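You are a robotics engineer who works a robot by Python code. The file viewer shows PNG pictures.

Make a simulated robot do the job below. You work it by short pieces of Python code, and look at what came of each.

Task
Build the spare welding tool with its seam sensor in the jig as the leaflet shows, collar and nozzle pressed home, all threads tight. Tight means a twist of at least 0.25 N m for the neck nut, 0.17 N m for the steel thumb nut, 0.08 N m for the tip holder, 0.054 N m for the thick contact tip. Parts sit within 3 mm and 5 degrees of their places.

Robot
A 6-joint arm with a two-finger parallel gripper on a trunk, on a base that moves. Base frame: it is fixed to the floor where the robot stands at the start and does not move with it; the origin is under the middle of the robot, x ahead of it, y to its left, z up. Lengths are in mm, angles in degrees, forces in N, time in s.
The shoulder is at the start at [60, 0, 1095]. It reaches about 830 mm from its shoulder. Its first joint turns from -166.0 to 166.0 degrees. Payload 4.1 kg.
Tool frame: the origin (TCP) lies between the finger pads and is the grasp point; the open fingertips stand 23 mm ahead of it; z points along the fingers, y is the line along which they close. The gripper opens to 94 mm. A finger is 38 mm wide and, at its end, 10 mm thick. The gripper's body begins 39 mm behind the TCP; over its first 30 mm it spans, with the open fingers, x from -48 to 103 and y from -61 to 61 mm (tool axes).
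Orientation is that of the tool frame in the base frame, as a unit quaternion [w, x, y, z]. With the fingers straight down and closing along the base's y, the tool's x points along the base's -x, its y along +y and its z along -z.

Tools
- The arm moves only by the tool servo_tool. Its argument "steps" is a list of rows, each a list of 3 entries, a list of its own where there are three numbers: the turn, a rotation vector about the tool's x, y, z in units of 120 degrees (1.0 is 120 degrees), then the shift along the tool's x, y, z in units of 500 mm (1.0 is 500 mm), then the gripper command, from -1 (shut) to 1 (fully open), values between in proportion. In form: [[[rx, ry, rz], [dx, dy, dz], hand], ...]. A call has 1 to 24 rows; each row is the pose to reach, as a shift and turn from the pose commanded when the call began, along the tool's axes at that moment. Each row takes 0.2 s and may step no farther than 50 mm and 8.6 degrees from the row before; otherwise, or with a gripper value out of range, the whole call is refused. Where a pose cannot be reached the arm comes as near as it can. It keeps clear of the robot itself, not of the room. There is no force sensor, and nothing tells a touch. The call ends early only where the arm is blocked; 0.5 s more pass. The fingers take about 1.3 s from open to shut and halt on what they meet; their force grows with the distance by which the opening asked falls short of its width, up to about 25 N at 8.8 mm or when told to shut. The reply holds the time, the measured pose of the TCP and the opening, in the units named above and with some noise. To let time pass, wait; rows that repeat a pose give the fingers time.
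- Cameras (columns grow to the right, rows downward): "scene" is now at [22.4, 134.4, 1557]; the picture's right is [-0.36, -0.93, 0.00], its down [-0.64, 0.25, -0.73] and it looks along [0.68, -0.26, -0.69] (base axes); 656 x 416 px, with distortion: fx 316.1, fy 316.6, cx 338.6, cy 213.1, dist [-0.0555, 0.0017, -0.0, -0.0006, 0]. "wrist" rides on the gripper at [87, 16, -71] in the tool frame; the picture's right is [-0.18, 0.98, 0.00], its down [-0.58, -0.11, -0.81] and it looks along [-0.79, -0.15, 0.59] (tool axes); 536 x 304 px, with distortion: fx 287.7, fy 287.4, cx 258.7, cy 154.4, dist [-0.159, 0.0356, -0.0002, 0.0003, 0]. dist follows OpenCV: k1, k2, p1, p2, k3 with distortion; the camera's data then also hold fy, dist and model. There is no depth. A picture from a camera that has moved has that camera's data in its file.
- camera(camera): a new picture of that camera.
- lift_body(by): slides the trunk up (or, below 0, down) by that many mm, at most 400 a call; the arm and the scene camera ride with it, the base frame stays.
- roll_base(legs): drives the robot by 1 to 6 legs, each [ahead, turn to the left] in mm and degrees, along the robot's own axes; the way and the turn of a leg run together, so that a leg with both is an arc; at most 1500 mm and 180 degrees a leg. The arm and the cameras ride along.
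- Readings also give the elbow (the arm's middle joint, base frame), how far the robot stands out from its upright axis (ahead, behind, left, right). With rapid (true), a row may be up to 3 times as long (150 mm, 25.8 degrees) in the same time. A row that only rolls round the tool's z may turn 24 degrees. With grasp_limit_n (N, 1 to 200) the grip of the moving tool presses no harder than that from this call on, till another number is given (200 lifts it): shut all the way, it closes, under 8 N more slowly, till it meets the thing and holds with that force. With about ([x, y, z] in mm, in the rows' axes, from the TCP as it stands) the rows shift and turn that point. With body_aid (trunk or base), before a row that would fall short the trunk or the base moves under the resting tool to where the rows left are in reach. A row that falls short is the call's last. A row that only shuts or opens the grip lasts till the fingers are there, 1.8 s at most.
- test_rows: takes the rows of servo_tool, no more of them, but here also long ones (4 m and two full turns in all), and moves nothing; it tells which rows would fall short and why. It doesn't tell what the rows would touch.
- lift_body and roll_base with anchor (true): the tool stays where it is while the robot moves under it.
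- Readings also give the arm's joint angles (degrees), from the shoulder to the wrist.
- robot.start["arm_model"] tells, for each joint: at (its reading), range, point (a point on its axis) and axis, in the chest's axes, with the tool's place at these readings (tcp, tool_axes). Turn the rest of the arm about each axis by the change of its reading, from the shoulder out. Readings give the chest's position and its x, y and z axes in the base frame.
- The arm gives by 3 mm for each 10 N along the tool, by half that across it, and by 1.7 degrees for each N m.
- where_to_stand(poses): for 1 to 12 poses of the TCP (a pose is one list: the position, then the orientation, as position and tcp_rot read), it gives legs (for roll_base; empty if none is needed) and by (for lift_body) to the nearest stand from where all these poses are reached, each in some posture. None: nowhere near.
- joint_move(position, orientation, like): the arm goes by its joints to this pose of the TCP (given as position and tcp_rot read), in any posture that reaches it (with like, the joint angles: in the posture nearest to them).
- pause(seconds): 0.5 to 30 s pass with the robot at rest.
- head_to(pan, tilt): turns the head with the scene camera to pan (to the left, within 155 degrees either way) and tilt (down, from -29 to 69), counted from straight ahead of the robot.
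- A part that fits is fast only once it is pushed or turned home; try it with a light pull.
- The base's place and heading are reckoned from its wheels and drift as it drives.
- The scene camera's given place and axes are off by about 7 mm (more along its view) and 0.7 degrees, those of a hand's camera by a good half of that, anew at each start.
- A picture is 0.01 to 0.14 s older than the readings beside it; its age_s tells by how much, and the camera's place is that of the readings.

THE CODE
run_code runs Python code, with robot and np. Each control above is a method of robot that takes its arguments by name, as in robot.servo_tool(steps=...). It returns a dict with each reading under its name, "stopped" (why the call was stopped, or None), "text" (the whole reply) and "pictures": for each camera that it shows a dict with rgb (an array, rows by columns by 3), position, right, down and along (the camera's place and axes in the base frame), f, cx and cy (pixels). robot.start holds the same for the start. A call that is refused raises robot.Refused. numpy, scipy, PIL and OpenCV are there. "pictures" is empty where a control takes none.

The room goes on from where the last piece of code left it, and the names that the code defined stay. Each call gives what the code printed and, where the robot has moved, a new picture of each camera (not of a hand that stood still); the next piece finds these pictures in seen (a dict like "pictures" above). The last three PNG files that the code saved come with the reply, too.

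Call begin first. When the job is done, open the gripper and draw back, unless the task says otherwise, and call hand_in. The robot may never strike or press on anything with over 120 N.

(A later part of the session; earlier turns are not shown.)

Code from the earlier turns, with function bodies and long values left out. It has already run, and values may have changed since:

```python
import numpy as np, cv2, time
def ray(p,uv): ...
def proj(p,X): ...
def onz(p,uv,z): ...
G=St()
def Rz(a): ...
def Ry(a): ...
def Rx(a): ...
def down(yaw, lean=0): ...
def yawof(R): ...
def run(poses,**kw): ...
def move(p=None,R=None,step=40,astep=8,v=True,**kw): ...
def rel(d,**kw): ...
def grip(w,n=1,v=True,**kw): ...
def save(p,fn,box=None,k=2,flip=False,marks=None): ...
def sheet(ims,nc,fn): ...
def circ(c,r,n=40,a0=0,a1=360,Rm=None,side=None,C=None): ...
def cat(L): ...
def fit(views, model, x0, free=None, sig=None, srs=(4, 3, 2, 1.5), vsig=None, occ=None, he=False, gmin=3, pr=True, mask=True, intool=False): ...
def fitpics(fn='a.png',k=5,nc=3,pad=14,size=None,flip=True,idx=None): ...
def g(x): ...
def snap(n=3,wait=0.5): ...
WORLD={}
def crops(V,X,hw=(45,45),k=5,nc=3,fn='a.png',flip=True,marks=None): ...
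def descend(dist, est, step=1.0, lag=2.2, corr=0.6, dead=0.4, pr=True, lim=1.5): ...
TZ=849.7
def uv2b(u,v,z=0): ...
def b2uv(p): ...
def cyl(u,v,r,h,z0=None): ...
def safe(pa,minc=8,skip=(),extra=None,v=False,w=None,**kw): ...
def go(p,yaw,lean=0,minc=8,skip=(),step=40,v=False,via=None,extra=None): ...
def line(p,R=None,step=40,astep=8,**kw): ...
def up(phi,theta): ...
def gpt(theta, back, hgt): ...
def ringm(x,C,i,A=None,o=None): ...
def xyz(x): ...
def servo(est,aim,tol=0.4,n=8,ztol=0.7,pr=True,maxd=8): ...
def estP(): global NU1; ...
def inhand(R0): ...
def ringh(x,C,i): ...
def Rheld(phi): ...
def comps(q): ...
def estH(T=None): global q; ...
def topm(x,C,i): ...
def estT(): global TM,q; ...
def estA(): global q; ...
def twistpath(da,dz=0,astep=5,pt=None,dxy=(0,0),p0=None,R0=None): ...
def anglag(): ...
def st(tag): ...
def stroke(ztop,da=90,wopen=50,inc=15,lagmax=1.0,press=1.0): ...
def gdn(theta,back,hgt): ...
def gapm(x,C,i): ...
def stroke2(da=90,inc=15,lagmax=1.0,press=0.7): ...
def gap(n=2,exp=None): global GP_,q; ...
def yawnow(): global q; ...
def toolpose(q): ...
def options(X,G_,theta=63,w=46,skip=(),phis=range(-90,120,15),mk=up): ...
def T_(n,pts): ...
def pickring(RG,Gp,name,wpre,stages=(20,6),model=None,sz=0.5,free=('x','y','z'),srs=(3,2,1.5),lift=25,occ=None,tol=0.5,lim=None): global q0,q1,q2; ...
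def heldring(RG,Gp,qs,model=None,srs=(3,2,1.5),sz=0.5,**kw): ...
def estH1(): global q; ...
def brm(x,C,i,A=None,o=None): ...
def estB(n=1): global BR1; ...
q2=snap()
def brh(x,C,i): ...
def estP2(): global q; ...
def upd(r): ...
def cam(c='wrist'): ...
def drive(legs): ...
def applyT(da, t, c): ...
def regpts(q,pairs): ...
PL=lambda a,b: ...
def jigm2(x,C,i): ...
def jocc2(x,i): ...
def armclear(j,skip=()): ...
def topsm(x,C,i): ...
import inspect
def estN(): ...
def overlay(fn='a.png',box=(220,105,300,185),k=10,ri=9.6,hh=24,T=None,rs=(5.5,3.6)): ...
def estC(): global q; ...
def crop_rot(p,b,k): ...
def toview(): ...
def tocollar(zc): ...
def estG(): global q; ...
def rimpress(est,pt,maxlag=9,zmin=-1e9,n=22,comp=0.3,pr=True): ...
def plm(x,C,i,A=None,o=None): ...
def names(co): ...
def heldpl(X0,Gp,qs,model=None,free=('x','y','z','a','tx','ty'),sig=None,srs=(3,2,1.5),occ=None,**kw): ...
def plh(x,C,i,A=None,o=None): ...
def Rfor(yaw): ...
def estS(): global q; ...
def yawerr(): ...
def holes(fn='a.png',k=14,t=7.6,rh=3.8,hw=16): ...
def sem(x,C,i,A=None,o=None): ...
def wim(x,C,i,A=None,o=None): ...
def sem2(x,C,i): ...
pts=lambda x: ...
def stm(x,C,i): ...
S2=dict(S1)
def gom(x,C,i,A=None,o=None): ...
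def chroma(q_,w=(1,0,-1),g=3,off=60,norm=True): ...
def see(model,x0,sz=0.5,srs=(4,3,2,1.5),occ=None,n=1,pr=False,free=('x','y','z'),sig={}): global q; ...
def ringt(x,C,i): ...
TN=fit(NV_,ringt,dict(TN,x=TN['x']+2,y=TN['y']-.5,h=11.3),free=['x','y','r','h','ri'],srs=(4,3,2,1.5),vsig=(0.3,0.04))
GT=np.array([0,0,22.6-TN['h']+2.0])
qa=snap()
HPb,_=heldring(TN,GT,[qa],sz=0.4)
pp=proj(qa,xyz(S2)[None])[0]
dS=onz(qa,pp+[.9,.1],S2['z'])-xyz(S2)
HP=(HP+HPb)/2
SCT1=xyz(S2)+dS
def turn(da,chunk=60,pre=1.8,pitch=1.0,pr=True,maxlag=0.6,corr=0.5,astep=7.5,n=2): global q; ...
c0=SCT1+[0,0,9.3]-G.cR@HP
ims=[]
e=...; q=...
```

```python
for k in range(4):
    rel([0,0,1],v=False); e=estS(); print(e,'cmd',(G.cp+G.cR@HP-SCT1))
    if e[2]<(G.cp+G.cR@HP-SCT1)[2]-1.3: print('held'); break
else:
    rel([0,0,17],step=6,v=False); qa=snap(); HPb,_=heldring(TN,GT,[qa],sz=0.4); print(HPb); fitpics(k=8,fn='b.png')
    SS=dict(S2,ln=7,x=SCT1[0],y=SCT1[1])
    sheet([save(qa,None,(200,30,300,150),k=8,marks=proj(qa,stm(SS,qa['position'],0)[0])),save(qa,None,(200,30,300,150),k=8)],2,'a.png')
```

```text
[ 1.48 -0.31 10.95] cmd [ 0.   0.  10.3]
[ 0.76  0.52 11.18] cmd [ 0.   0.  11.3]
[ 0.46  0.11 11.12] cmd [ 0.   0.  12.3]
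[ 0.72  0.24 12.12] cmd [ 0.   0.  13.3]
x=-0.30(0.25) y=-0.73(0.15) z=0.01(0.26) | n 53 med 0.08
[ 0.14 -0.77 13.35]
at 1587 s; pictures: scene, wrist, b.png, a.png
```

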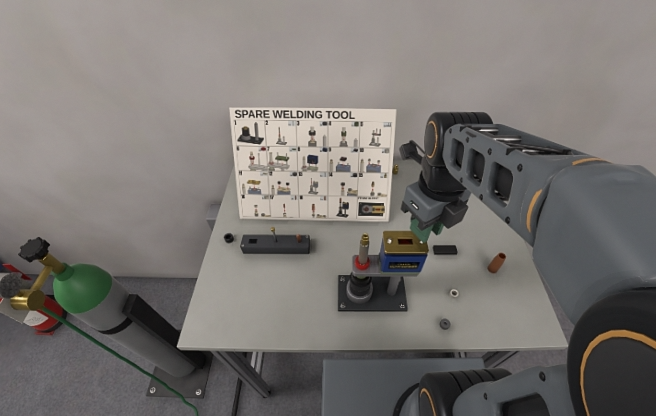

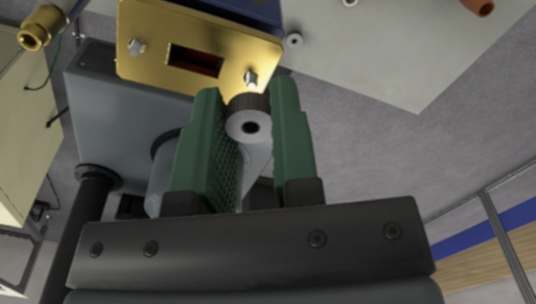

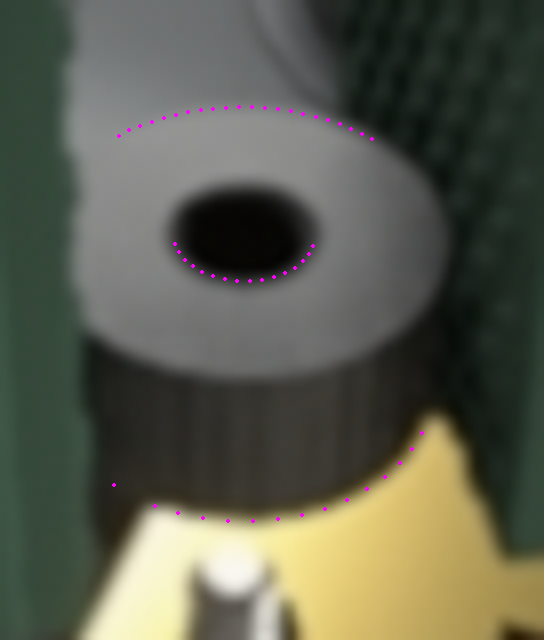

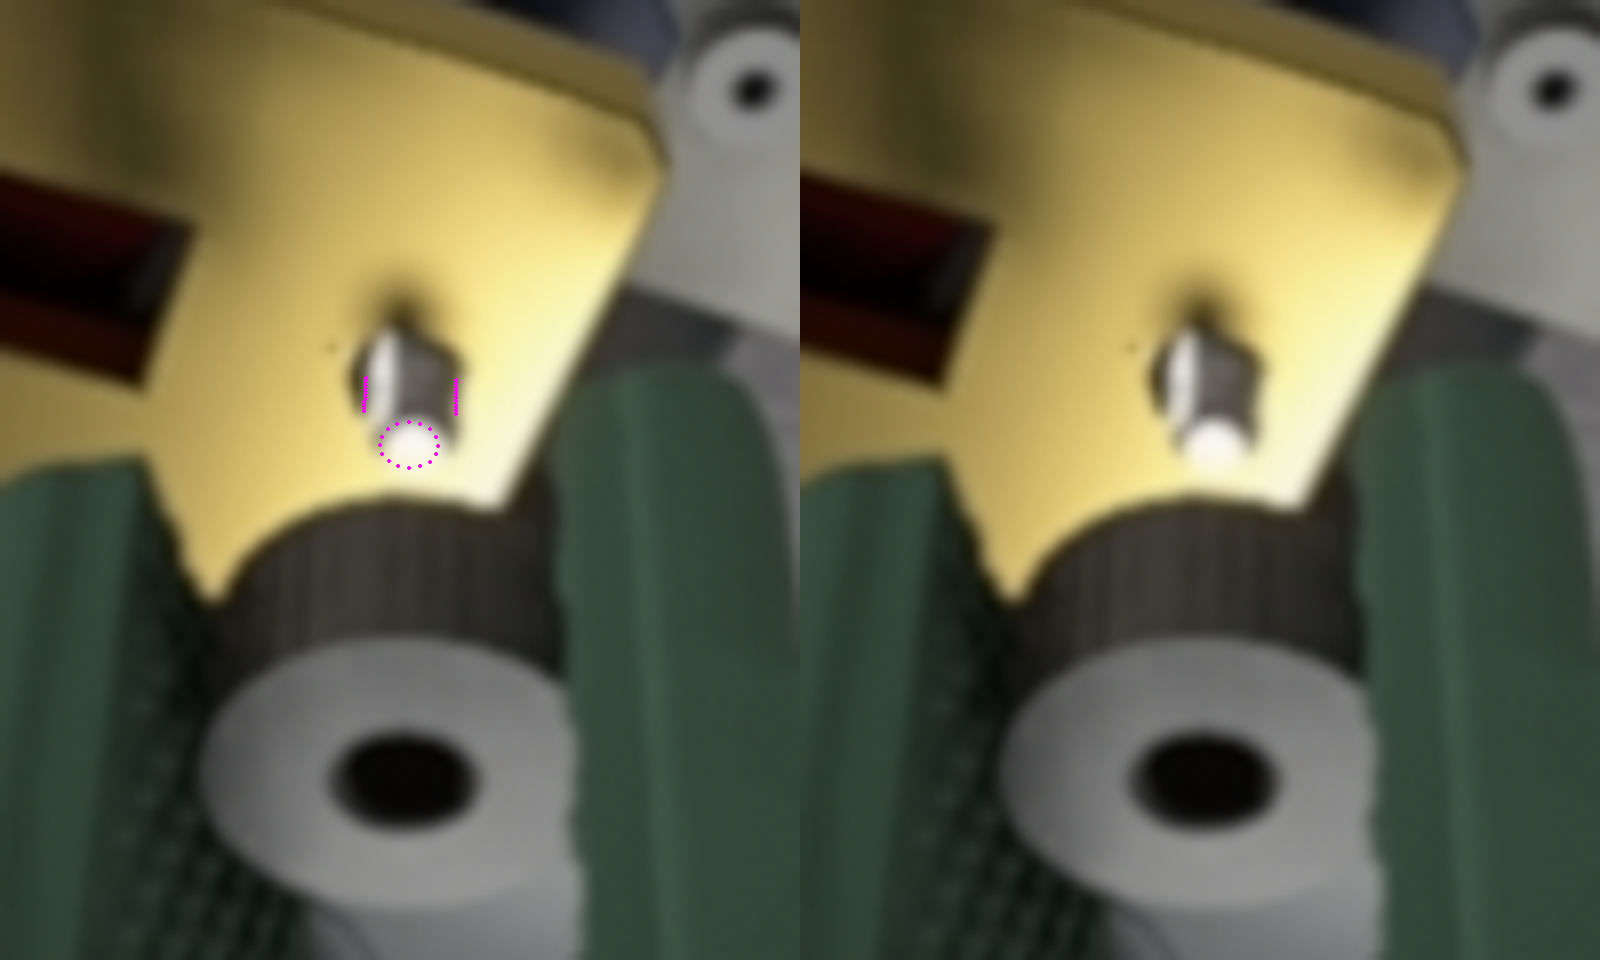

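```python
def nutm(x,C,i,A=None,o=None):
    A=np.eye(3) if A is None else A; o=xyz(x) if o is None else o
    return cat([circ(o,x['r']-.3,60,Rm=A),circ(o,x['ri'],24,Rm=A),circ(o-A[:,2]*x['h'],x['r']-.3,20,side=(-65,65),C=C,Rm=A)])
x0=dict(TN); x0.update(x=0,y=0,z=0)
xn=fit([qa],lambda x,C,i:nutm(x,C,i,A=G.AH,o=HP+xyz(x)*[1,1,1]),x0,free=['x','y','z','r','ri','h'],sig=dict(z=0.4),intool=True,srs=(3,2,1.5)); fitpics(k=8,fn='b.png')
HP=HP+xyz(xn); print(HP)
pp=proj(qa,SCT1[None])[0]; SCT1=onz(qa,pp+[.3,0],SCT1[2])
e=estS(); rel([-e[0],-e[1],18-e[2]],step=6,v=False); servo(estS,[0,0,13.2],tol=0.3,maxd=8,pr=True,n=10)
ok=descend(3,estS,step=1.0,lag=0.9,dead=0.3); qb=q
sheet([save(q,None,(100,20,320,150),k=5)],1,'a.png')
```

```text
x=-0.22(0.44) y=0.04(0.12) z=-0.00(0.40) r=11.61(0.08) ri=4.00(0.06) h=11.06(0.14) | n 72 med 0.07
[-0.1  -0.85 13.6 ]
  servo [ 0.4  -1.7   4.18]
  servo [-1.53  0.88 -0.49]
  servo [-0.09 -0.94  0.37]
  servo [ 0.92  0.37 -0.54]
  servo [-0.33  0.15  0.32]
  servo [-0.35  0.15  0.32]
  servo [0.24 0.38 0.67]
  servo [0.25 0.37 1.02]
  servo [-0.58  0.47  0.08]
  servo [ 0.72  0.74 -1.07]
  servo [-0.56 -1.28  0.67]
  e [ 0.08 -0.96 12.3 ] lag -0.54 cmd [ 0.34  0.76 -1.  ] w 20.5
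  e [-0.1   0.21 11.3 ] lag -0.54 cmd [ 0.34  1.33 -2.  ] w 20.5
  e [-0.1   0.21 11.3 ] lag 0.46 cmd [ 0.34  1.33 -3.  ] w 20.5
at 1602 s; pictures: scene, wrist, b.png, a.png
```

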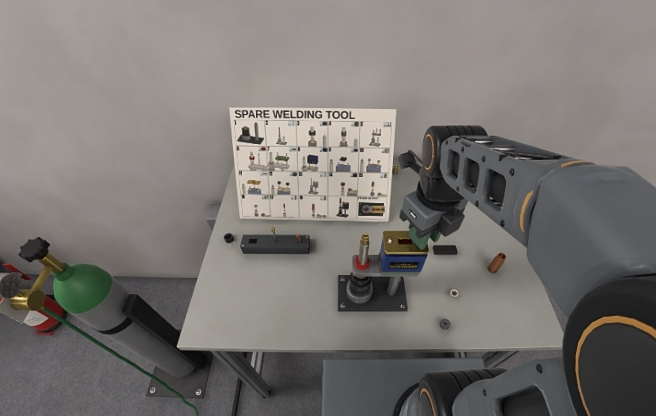

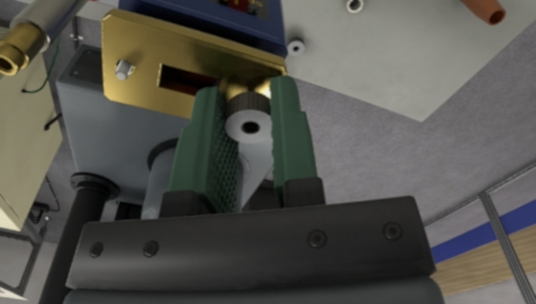

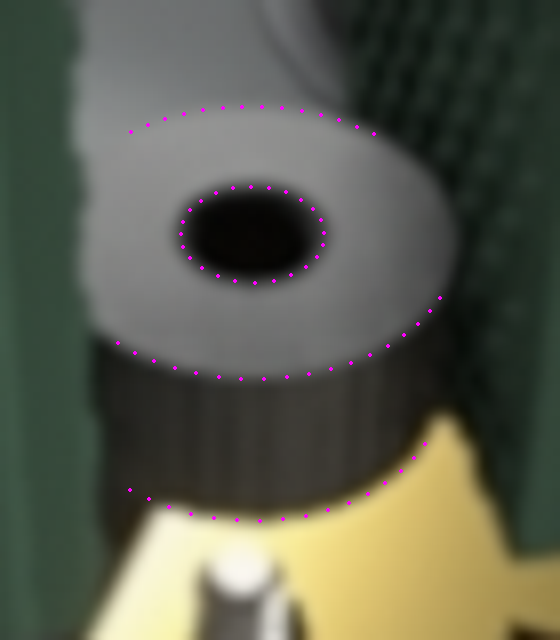

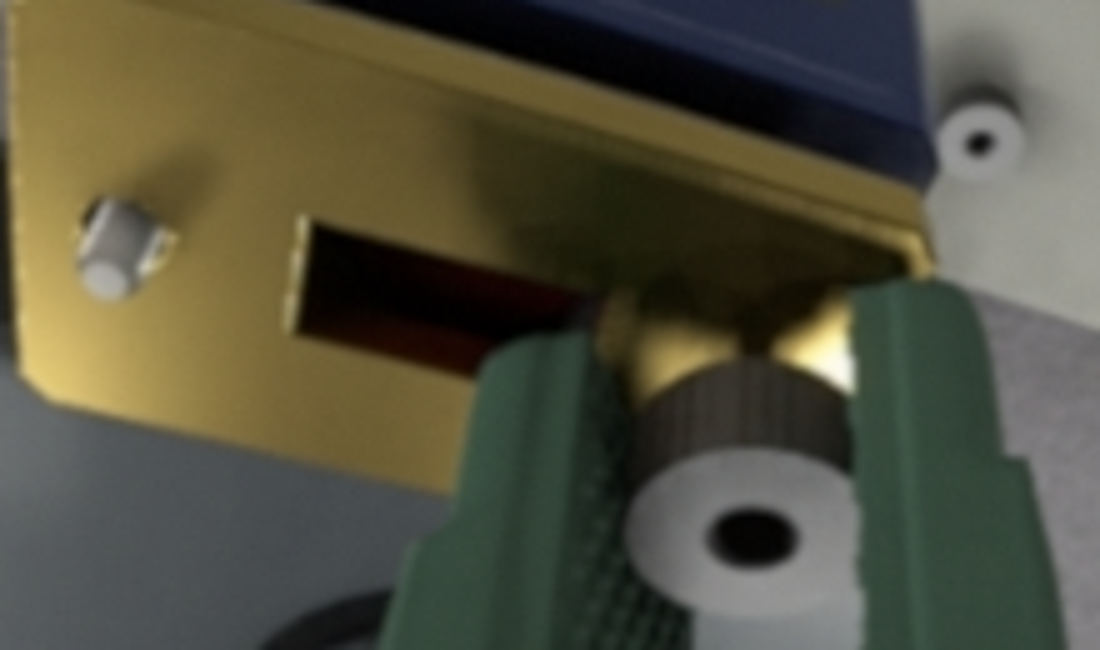

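```python
rel([0,0,0.4],v=False)
grip(27); q=snap(3,wait=0.7); qc=q
c_=qb['P']+qb['Rt']@HP; TN2=dict(TN,r=11.6,ri=4.0,h=11.06); x0=dict(TN2,x=c_[0],y=c_[1],z=c_[2])
xx=fit([qc],nutm,x0,free=['x','y','z'],sig=dict(x=.5,y=.5),srs=(5,3,2,1.5)); print(xyz(xx)-SCT1); fitpics(k=8,fn='b.png')
sheet([save(k_,None,(190,50,310,160),k=7) for k_ in (qb,qc)],2,'a.png')
```

```text
grip p [ 561.22 -141.59 1102.3 ] yaw -134.7 w 26.6 e [0.03 0.41 0.64] ea [ 0.26 -0.02  0.29] j [ -2.6 -11.3 130.    0.3  61.3 150.8]
x=561.15(0.39) y=-141.50(0.24) z=1086.77(0.46) | n 45 med 0.55
[-0.33 -0.08 10.27]
at 1603 s; pictures: scene, wrist, b.png, a.png
```

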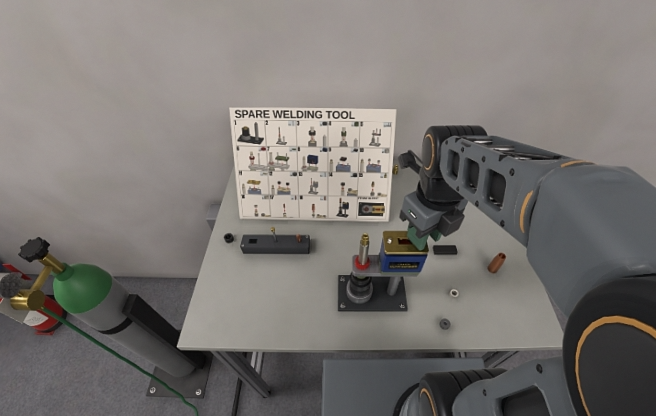

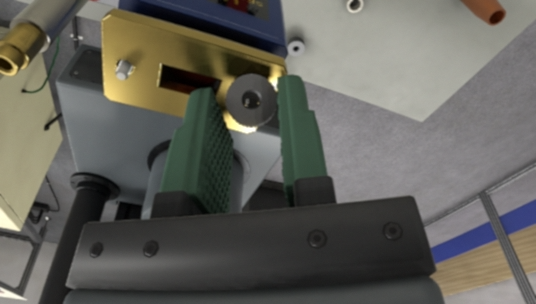

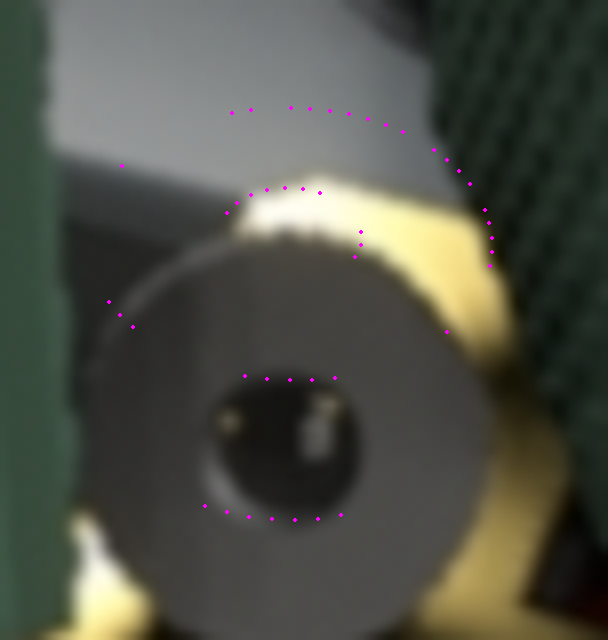

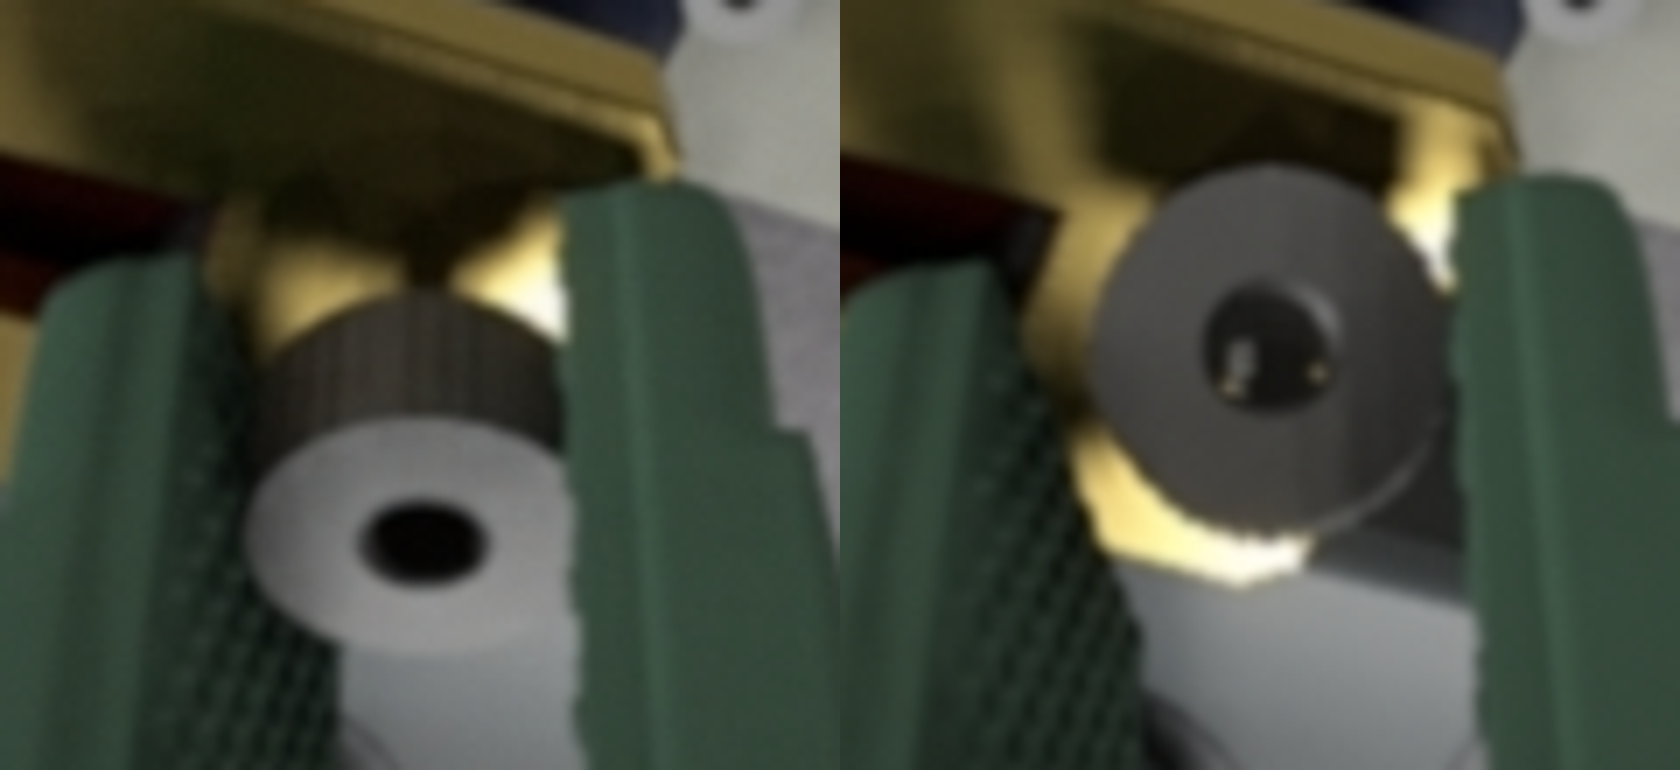

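```python
def nutT(x,C,i):
    A=qc['Rt']@np.diag([1.,-1,-1])@Ry(x['ty'])@Rx(x['tx']); o=xyz(x)
    return cat([circ(o,x['r']-.3,60,Rm=A),circ(o,x['ri'],24,Rm=A)])
pc=(190+(1272-840)/7-.4,50+348/7-.4); d_=ray(qc,pc); d_=d_[1] if isinstance(d_,tuple) else d_; d_=d_/np.linalg.norm(d_)
Dm=11.3*287.7/((537-163)/7/2); c_=qc['position']+d_*Dm; print(Dm,c_-SCT1,qc['Rt'].T@(c_-qc['P']))
xt=fit([qc],nutT,dict(TN2,x=c_[0],y=c_[1],z=c_[2],tx=0,ty=42),free=['x','y','z','tx','ty'],sig=dict(tx=3,ty=8),srs=(4,3,2,1.5)); fitpics(k=10)
print(qc['Rt'].T@(xyz(xt)-qc['P']),qc['Rt'].T@(SCT1-qc['P']))
```

```text
121.69556149732621 [11.25  7.03  7.4 ] [12.73  2.41 17.51]
x=571.28(0.32) y=-135.06(0.22) z=1082.91(0.44) tx=-4.40(2.02) ty=39.66(2.16) | n 76 med 0.25
[11.24  1.85 18.49] [-0.2  -0.59 24.88]
at 1603 s; pictures: a.png
```

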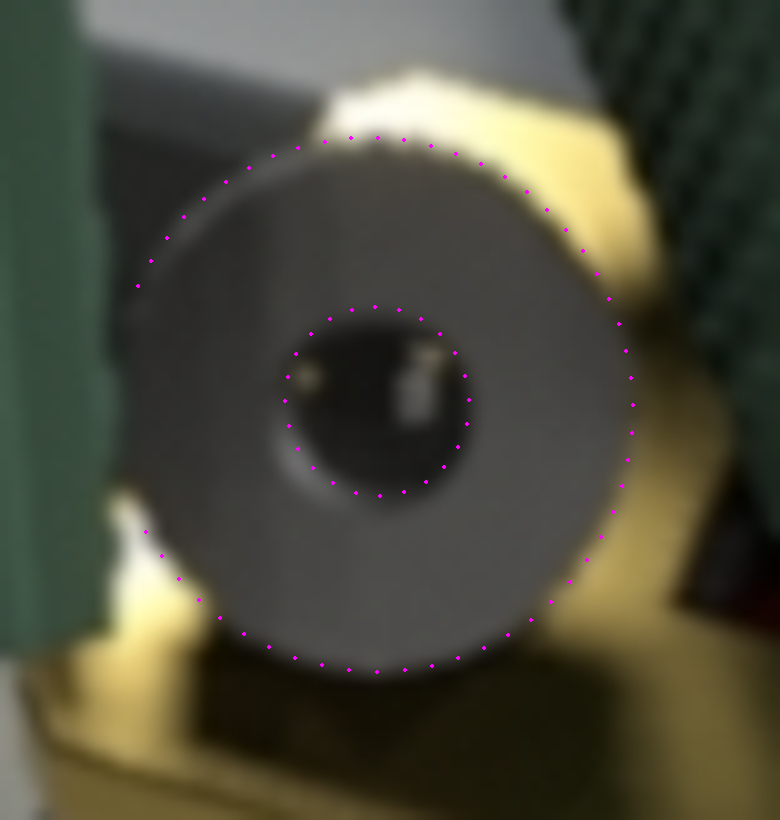

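```python
rel(G.cR@[0,1.6,0],v=False); rel(G.cR@[3,0,3.5],step=2,v=False); qa=snap()
grip(0,grasp_limit_n=8); qb=snap()
rel([0,0,12],step=3,v=False); grip(0,grasp_limit_n=200); rel([0,0,15],step=5,v=False); qc=snap()
sheet([save(k_,None,(190,50,310,160),k=5) for k_ in (qa,qb,qc)],3,'a.png')
```

```text
grip p [ 566.02 -141.47 1098.3 ] yaw -134.7 w 21.0 e [ 1.57 -0.45  0.14] ea [ 0.26 -0.02  0.29] j [ -2.5 -10.4 129.8   0.3  60.6 150.7]
grip p [ 565.62 -140.87 1110.8 ] yaw -134.7 w 20.6 e [1.17 0.14 0.64] ea [ 0.26 -0.02  0.29] j [ -2.5 -11.4 128.5   0.3  62.8 150.8]
at 1610 s; pictures: scene, wrist, a.png
```

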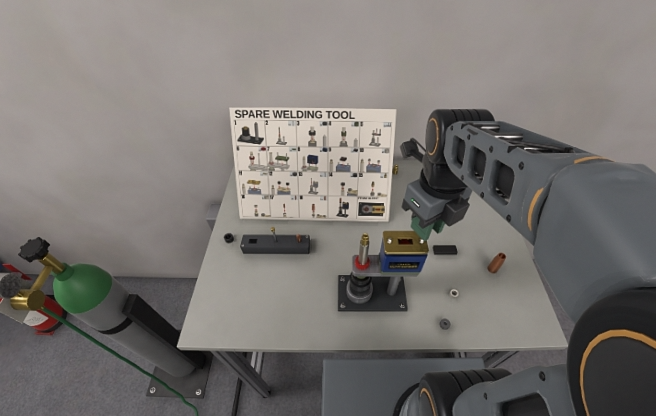

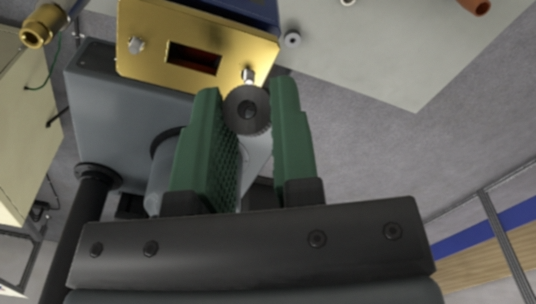

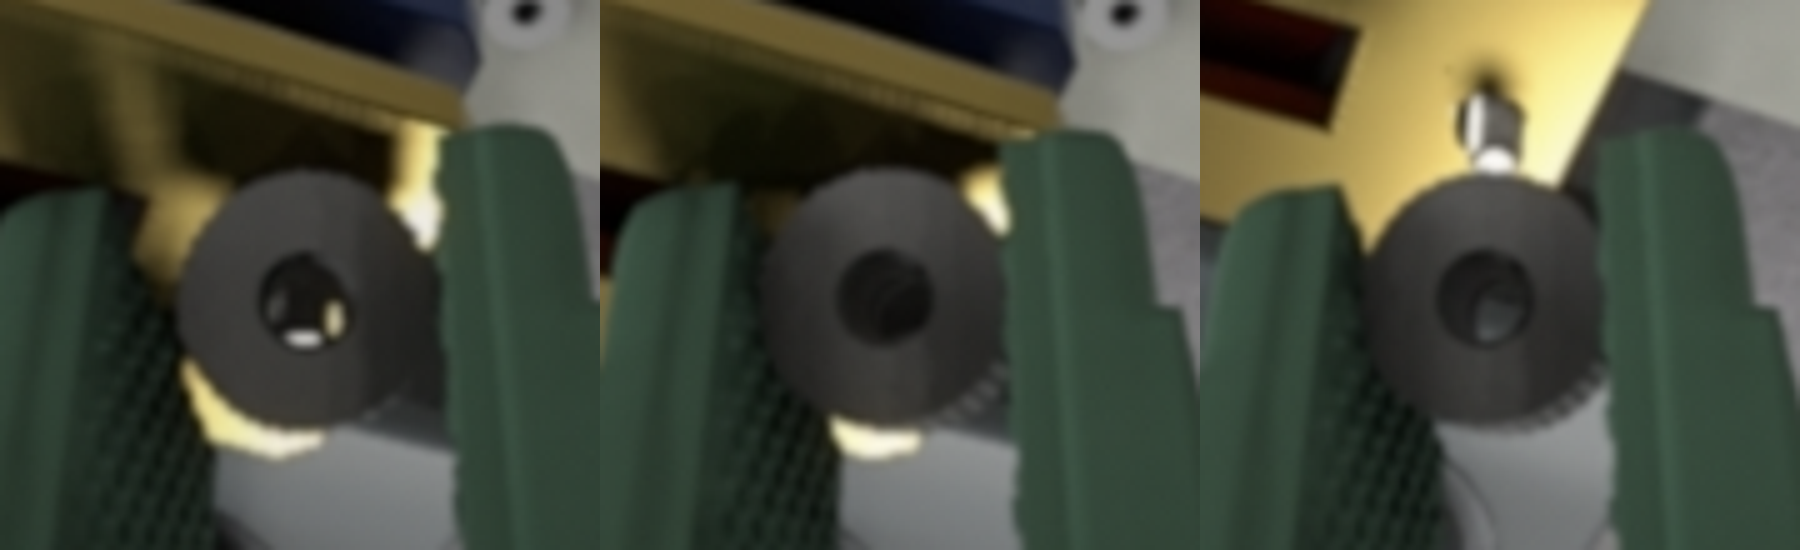

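```python
line(G.cp+[0,0,30],minc=5); line(G.cp,down(-76.6),minc=15); line(uv2b(600,-310,1140),down(-76.6),minc=15); print(G.j)
R=up(103,50); line(uv2b(610,-300,TZ+70)-R@[8,0,15],R,minc=12); qa=snap(); s=cam('scene')
pp=proj(s,qa['P'][None])[0].astype(int)
sheet([save(qa,None,(205,70,295,160),k=10),save(s,None,(pp[0]-30,pp[1]-25,pp[0]+30,pp[1]+35),k=15)],2,'a.png')
```

```text
[  4.1   2.5   0.  109.3   0.1  68.3  86.1]
at 1616 s; pictures: scene, wrist, a.png
```

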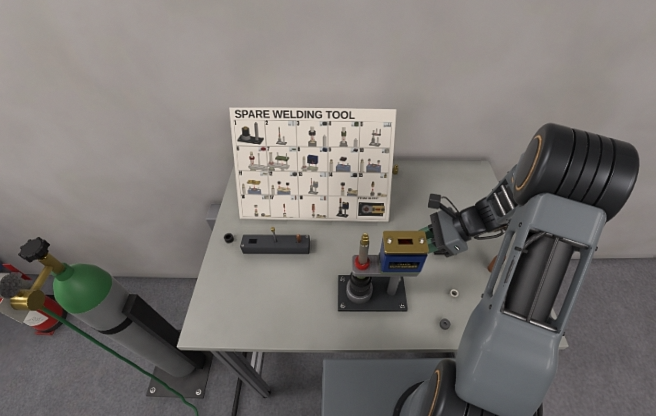

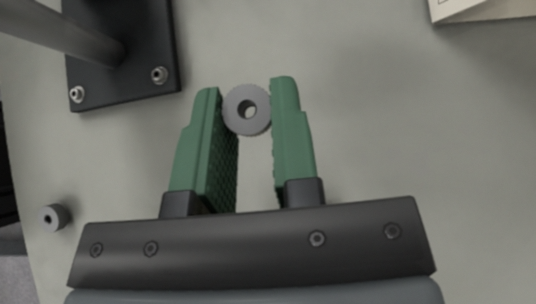

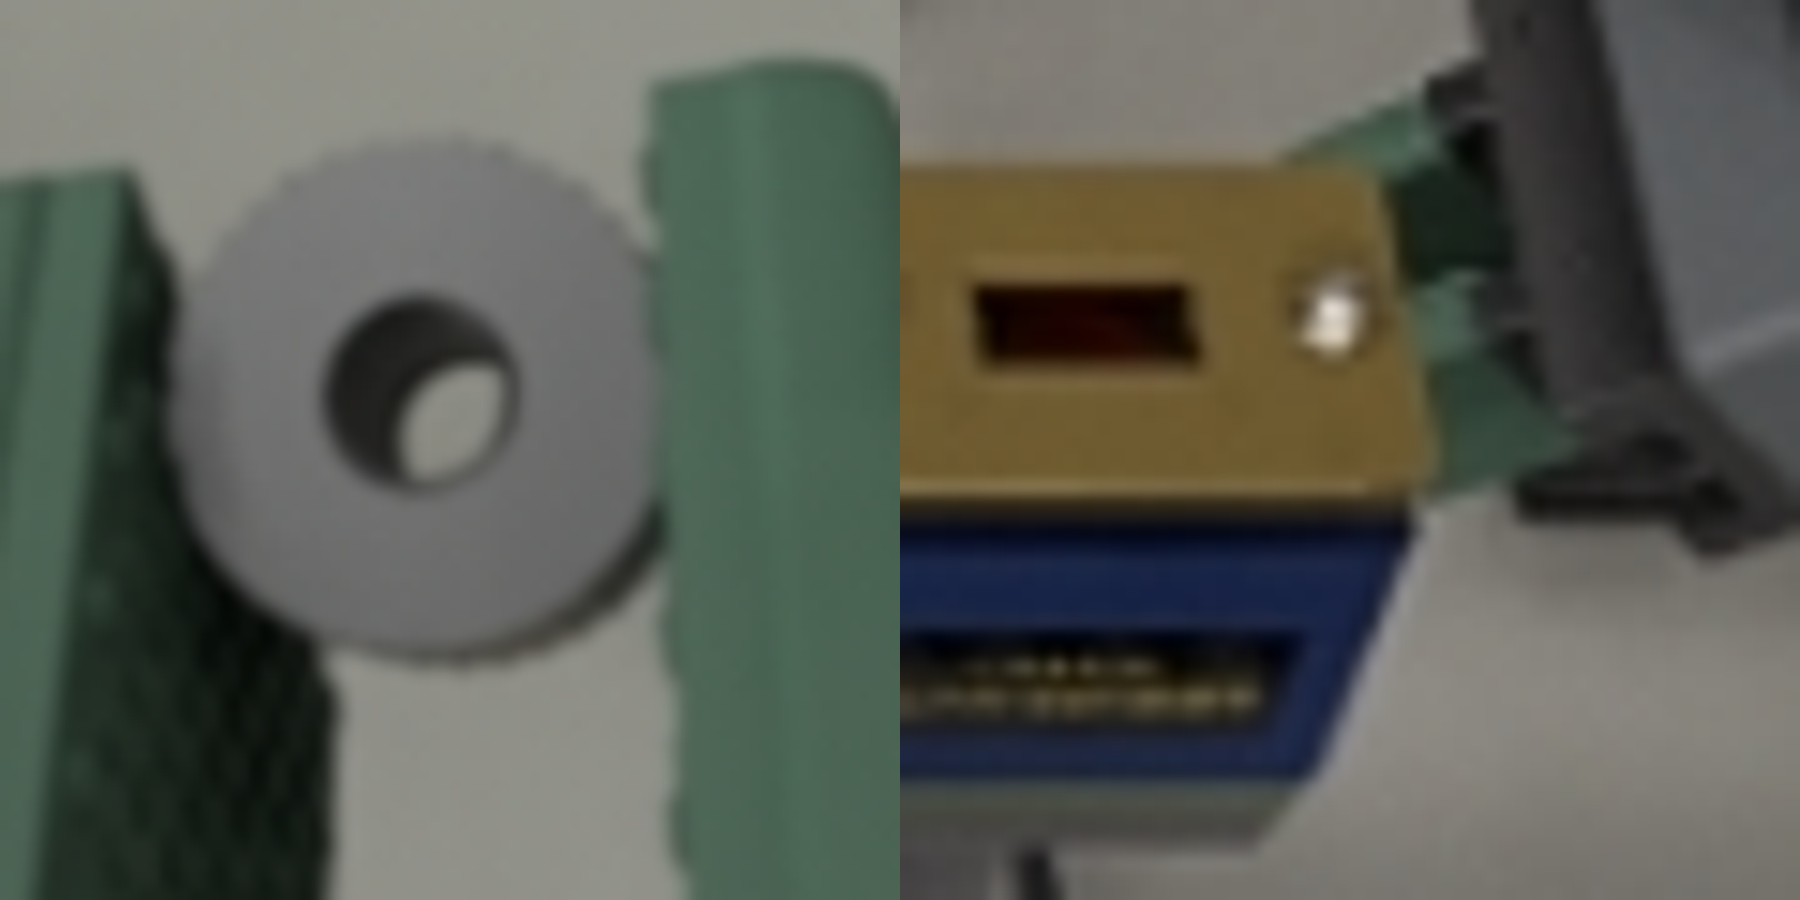

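```python
def nutH(x,C,i):
    A=np.diag([1.,-1,-1])@Ry(x['ty']); o=xyz(x)
    return cat([circ(o,x['r'],60,side=(60,300),C=C,Rm=A),circ(o,x['ri'],24,side=(90,270),C=C,Rm=A),circ(o-A[:,2]*x['H'],x['rb'],14,side=(115,245),C=C,Rm=A),circ(o-A[:,2]*x['h'],x['r'],14,side=(-55,10),C=C,Rm=A)])
xn=fit([qa],nutH,dict(x=10,y=0,z=13.5,ty=52,r=11,ri=4.2,rb=3.6,H=14,h=11),free=['x','y','z','ty','r','ri','rb','H','h'],sig=dict(y=0.1,rb=0.2,h=0.5),intool=True,srs=(4,3,2,1.5)); fitpics(k=12)
```

```text
x=11.05(0.49) y=-0.01(0.10) z=13.93(0.49) ty=53.11(0.64) r=10.89(0.08) ri=4.03(0.08) rb=3.55(0.18) H=14.69(1.03) h=10.77(0.48) | n 91 med 0.10
at 1616 s; pictures: a.png
```

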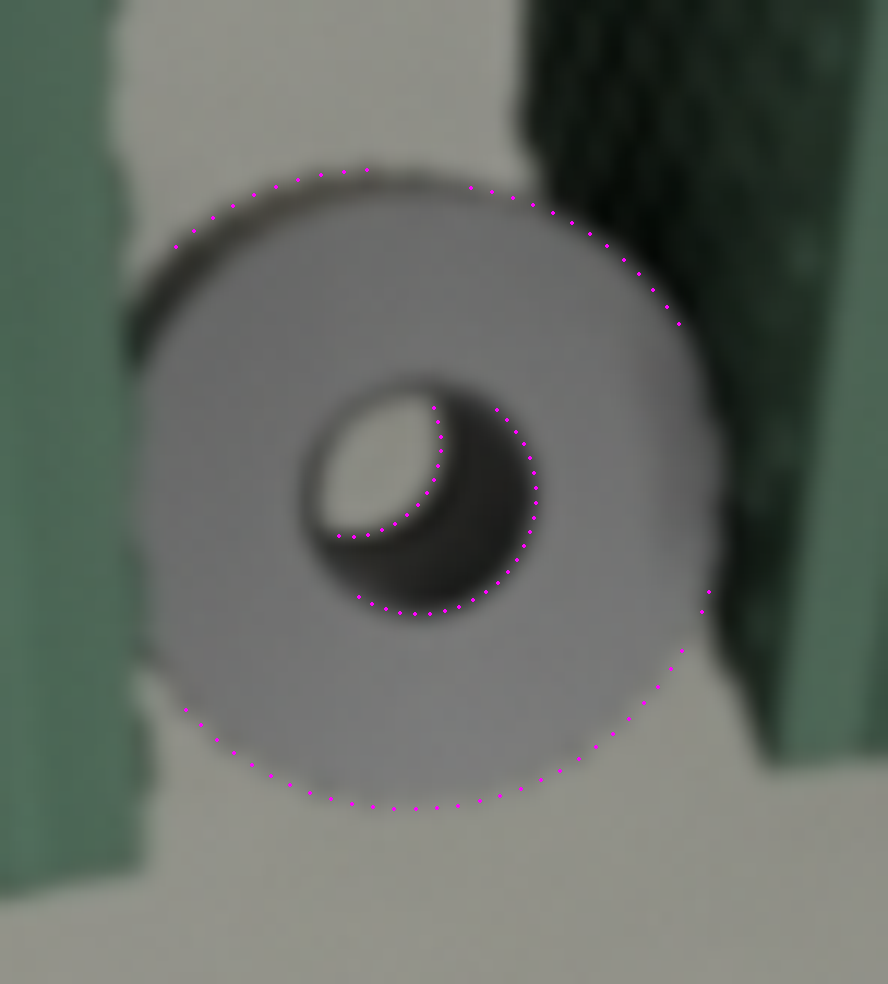

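```python
P0=uv2b(612,-300,TZ); R=down(-76.57)
line(P0+[0,0,75],R,minc=10); line(P0+[0,0,38],R,minc=5,step=10)
HP=np.array([8.9,0,29.3]); SCT1=P0+R@[8.9,0,0]
servo(estS,[0,0,3],tol=0.8,maxd=12,pr=False); grip(0,grasp_limit_n=3)
descend(6,estS,step=1,lag=1.0,dead=2); ims=[save(q,None,(205,70,295,160),k=4)]; print(q['P'][2]-TZ)
c0=G.cp.copy()
for dx,dz in [(-2,-.5),(-4,-1),(-6,-1.3),(-8,-2),(-10,-3),(-11.5,-3.8)]:
    move(c0+R@[dx,0,0]+[0,0,dz],v=False); q=snap(1); print(R.T@(q['P']-P0),G.cp[2]-TZ,G.w); ims.append(save(q,None,(205,70,295,160),k=4))
sheet(ims,4,'a.png')
```

```text
grip p [ 664.96 -150.62  882.7 ] yaw -76.7 w 20.9 e [1.53 0.18 0.14] ea [ 0.34 -0.12 -0.1 ] j [  2.9  32.  120.3   0.6  27.5  86.7]
  e [-0.09  0.1   1.43] lag -0.57 cmd [ 0.  0. -1.] w 21.2
  e [-0.66 -1.08  0.42] lag -0.59 cmd [ 0.  0. -2.] w 21.2
  e [-0.66 -1.08  0.42] lag 0.41 cmd [ 0.  0. -3.] w 21.2
  e [-0.79 -0.83 -0.36] lag 0.64 cmd [ 0.  0. -4.] w 21.2
  e [ 0.12 -0.85 -0.52] lag 1.48 cmd [ 0.  0. -5.] w 21.2
  lagging: stop
28.73727666230559
[ -2.88  -0.53 -27.5 ] 27.364800905996276 21.2
[ -5.29  -1.35 -26.76] 26.864800905996276 21.2
[ -7.34  -0.67 -26.95] 26.56480090599632 21.2
[ -8.85  -1.01 -26.08] 25.864800905996276 21.2
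[-11.21  -0.67 -24.61] 24.864800905996276 21.2
[-12.09  -0.3  -24.34] 24.06480090599632 21.2
at 1635 s; pictures: scene, wrist, a.png
```

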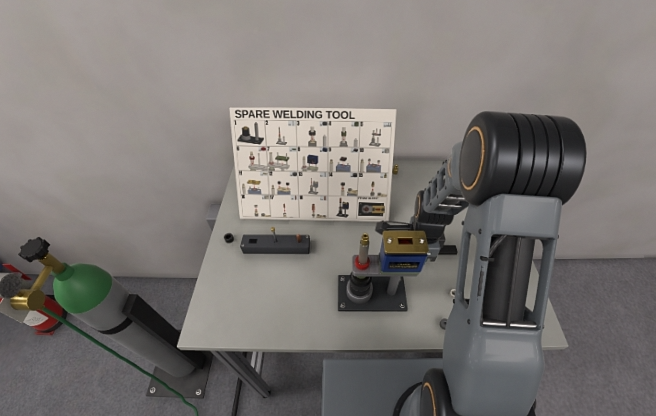

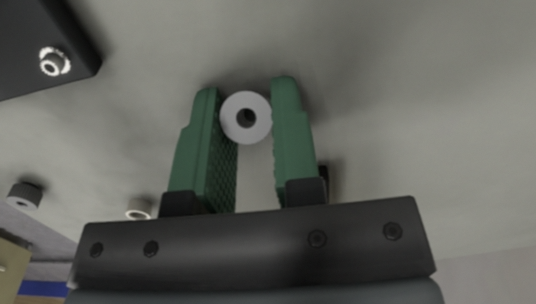

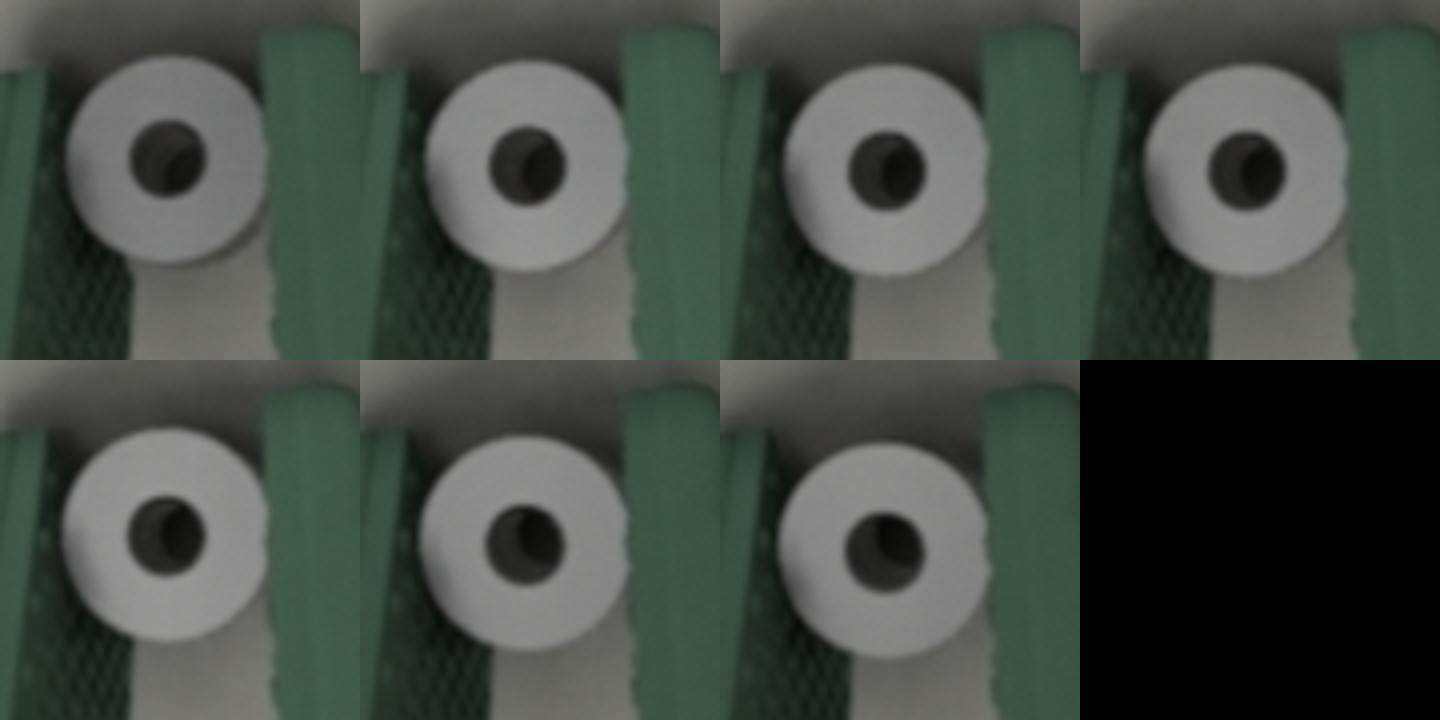

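```python
rel([0,0,0.5],v=False); grip(28,grasp_limit_n=200); qa=snap(2,wait=1.0)
sheet([save(qa,None,(195,60,315,180),k=7)],1,'a.png')
```

```text
grip p [ 667.81 -161.01  872.7 ] yaw -76.7 w 28.2 e [ 1.71  0.98 -1.56] ea [ 0.43 -0.19 -0.1 ] j [  4.6  33.5 120.    0.7  26.4  84.9]
at 1637 s; pictures: scene, wrist, a.png
```

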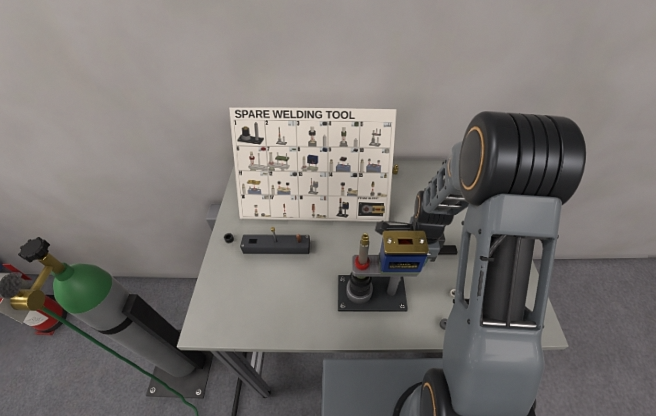

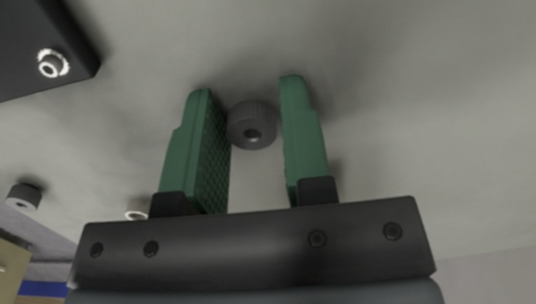

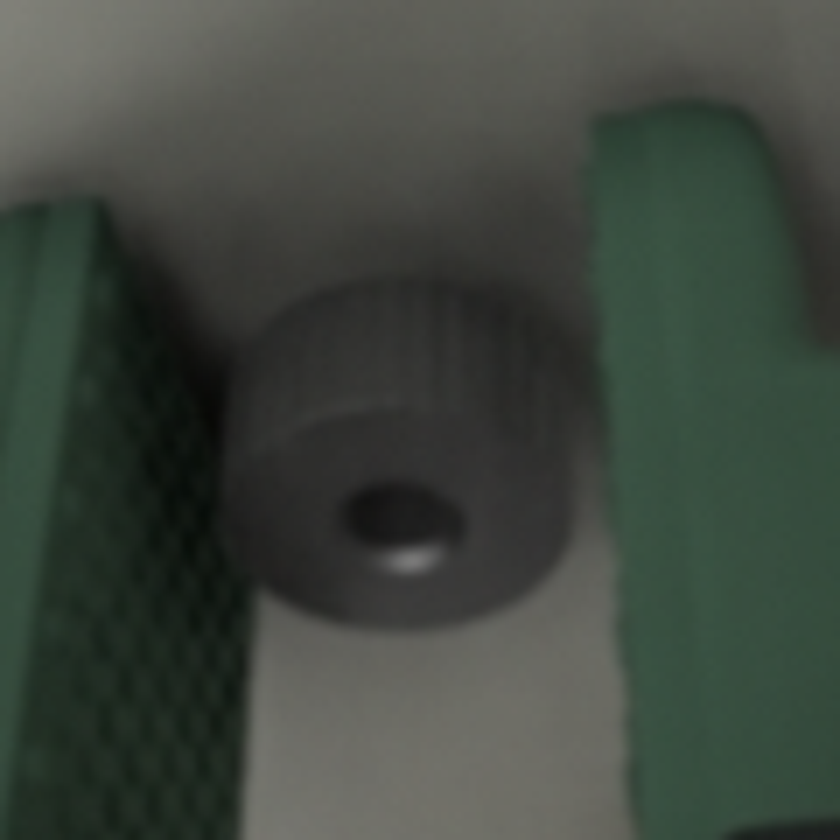

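```python
c_=onz(qa,(195+402/7-.4,60+520/7-.4),TZ+14); print(b2uv(c_)); NV_=[qa]
WORLD['tn2']=cyl(*b2uv(c_)[:2],11,14)
line(G.cp+[0,0,45],minc=-1,step=10,skip=('tn2',)); grip(44,v=False); NV_.append(snap())
R=up(103.43,45); line(c_+[0,0,35]-R@gpt(45,-8,0),R,minc=8); NV_.append(snap())
R=down(-76.57,25); line(c_+[0,0,22]+Rz(103.43)@[10,0,0],R,minc=4); NV_.append(snap())
crops(NV_,c_-[0,0,5],hw=(36,40),k=6,nc=4)
```

```text
[ 612.24 -311.47  863.7 ]
at 1644 s; pictures: scene, wrist, a.png
```

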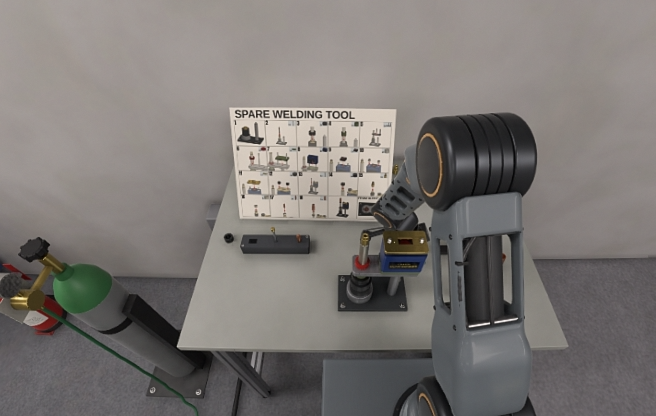

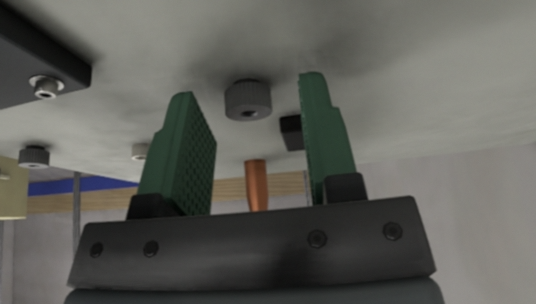

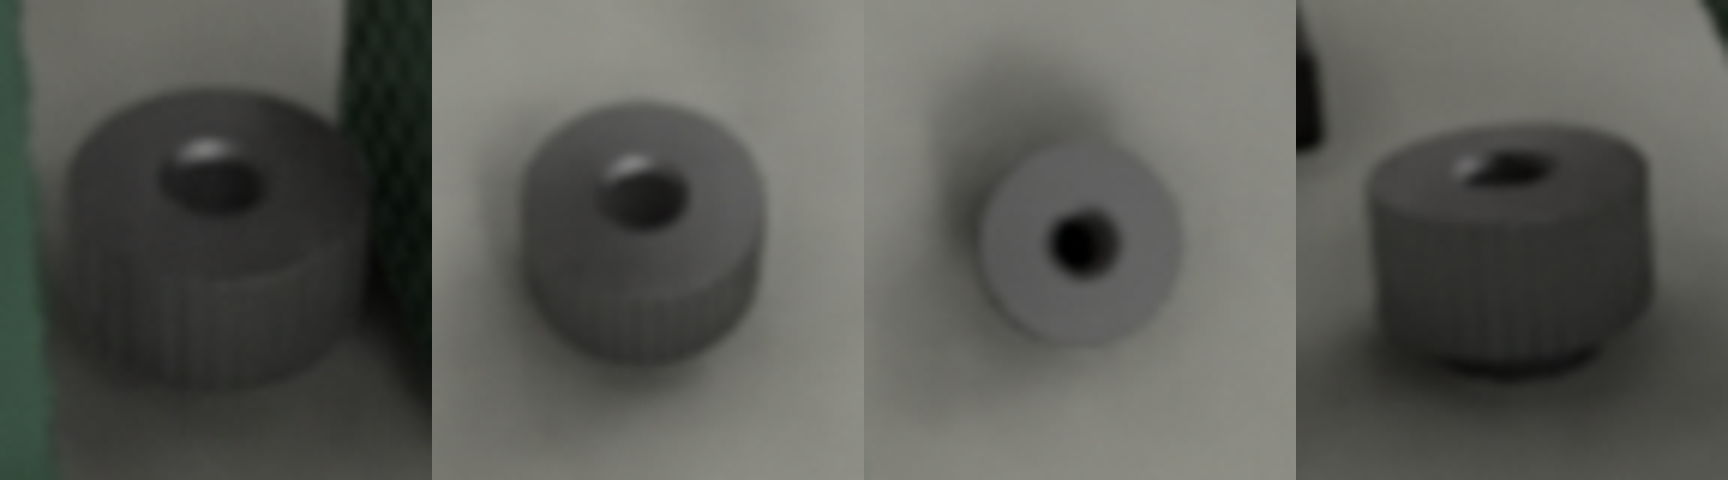

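```python
TN=dict(x=c_[0],y=c_[1],z=c_[2],r=11,h=10.8,ri=3.9)
TN=fit(NV_,ringm,TN,free=['x','y','z','r','h','ri'],srs=(4,3,2,1.5),vsig=(0.3,0.04)); fitpics(k=6,nc=4,fn='b.png')
GT=np.array([0,0,22.6-10.5]); R=down(-76.57)
line(xyz(TN)+[0,0,35]-R@GT,R,minc=5); grip(34,v=False)
xr=pickring(TN,GT,'tn2',27,stages=(20,6),sz=0.2,srs=(3,2,1.5),tol=0.35,lift=30)
HP,HA=heldring(TN,GT,[q2],sz=0.6); print(HP,HA); fitpics(k=10)
```

```text
x=667.59(0.16) y=-160.26(0.28) z=864.80(0.30) r=10.83(0.05) h=10.86(0.12) ri=3.79(0.07) | n 328 med 0.11
view corr [[ 0.01 -0.19  0.1   0.    0.    0.  ]
 [-0.24  0.11 -0.27  0.    0.    0.  ]
 [ 0.44  0.07  0.08  0.   -0.01 -0.  ]
 [-0.21  0.01  0.08 -0.    0.   -0.  ]]
at [-0.51  0.21  0.3 ] [ 667.94 -160.66  864.95]
grip p [ 666.3  -159.91  876.9 ] yaw -76.8 w 20.4 e [-0.62  0.66 -2.15] ea [ 0.23  0.11 -0.26] j [  4.5  32.9 120.    0.6  27.1  85.3]
x=0.22(0.10) y=-0.40(0.34) z=-0.50(0.30) | n 54 med 0.07
[-0.44  0.12 12.59] [ 0.  0. -1.]
at 1667 s; pictures: scene, wrist, b.png, a.png
```

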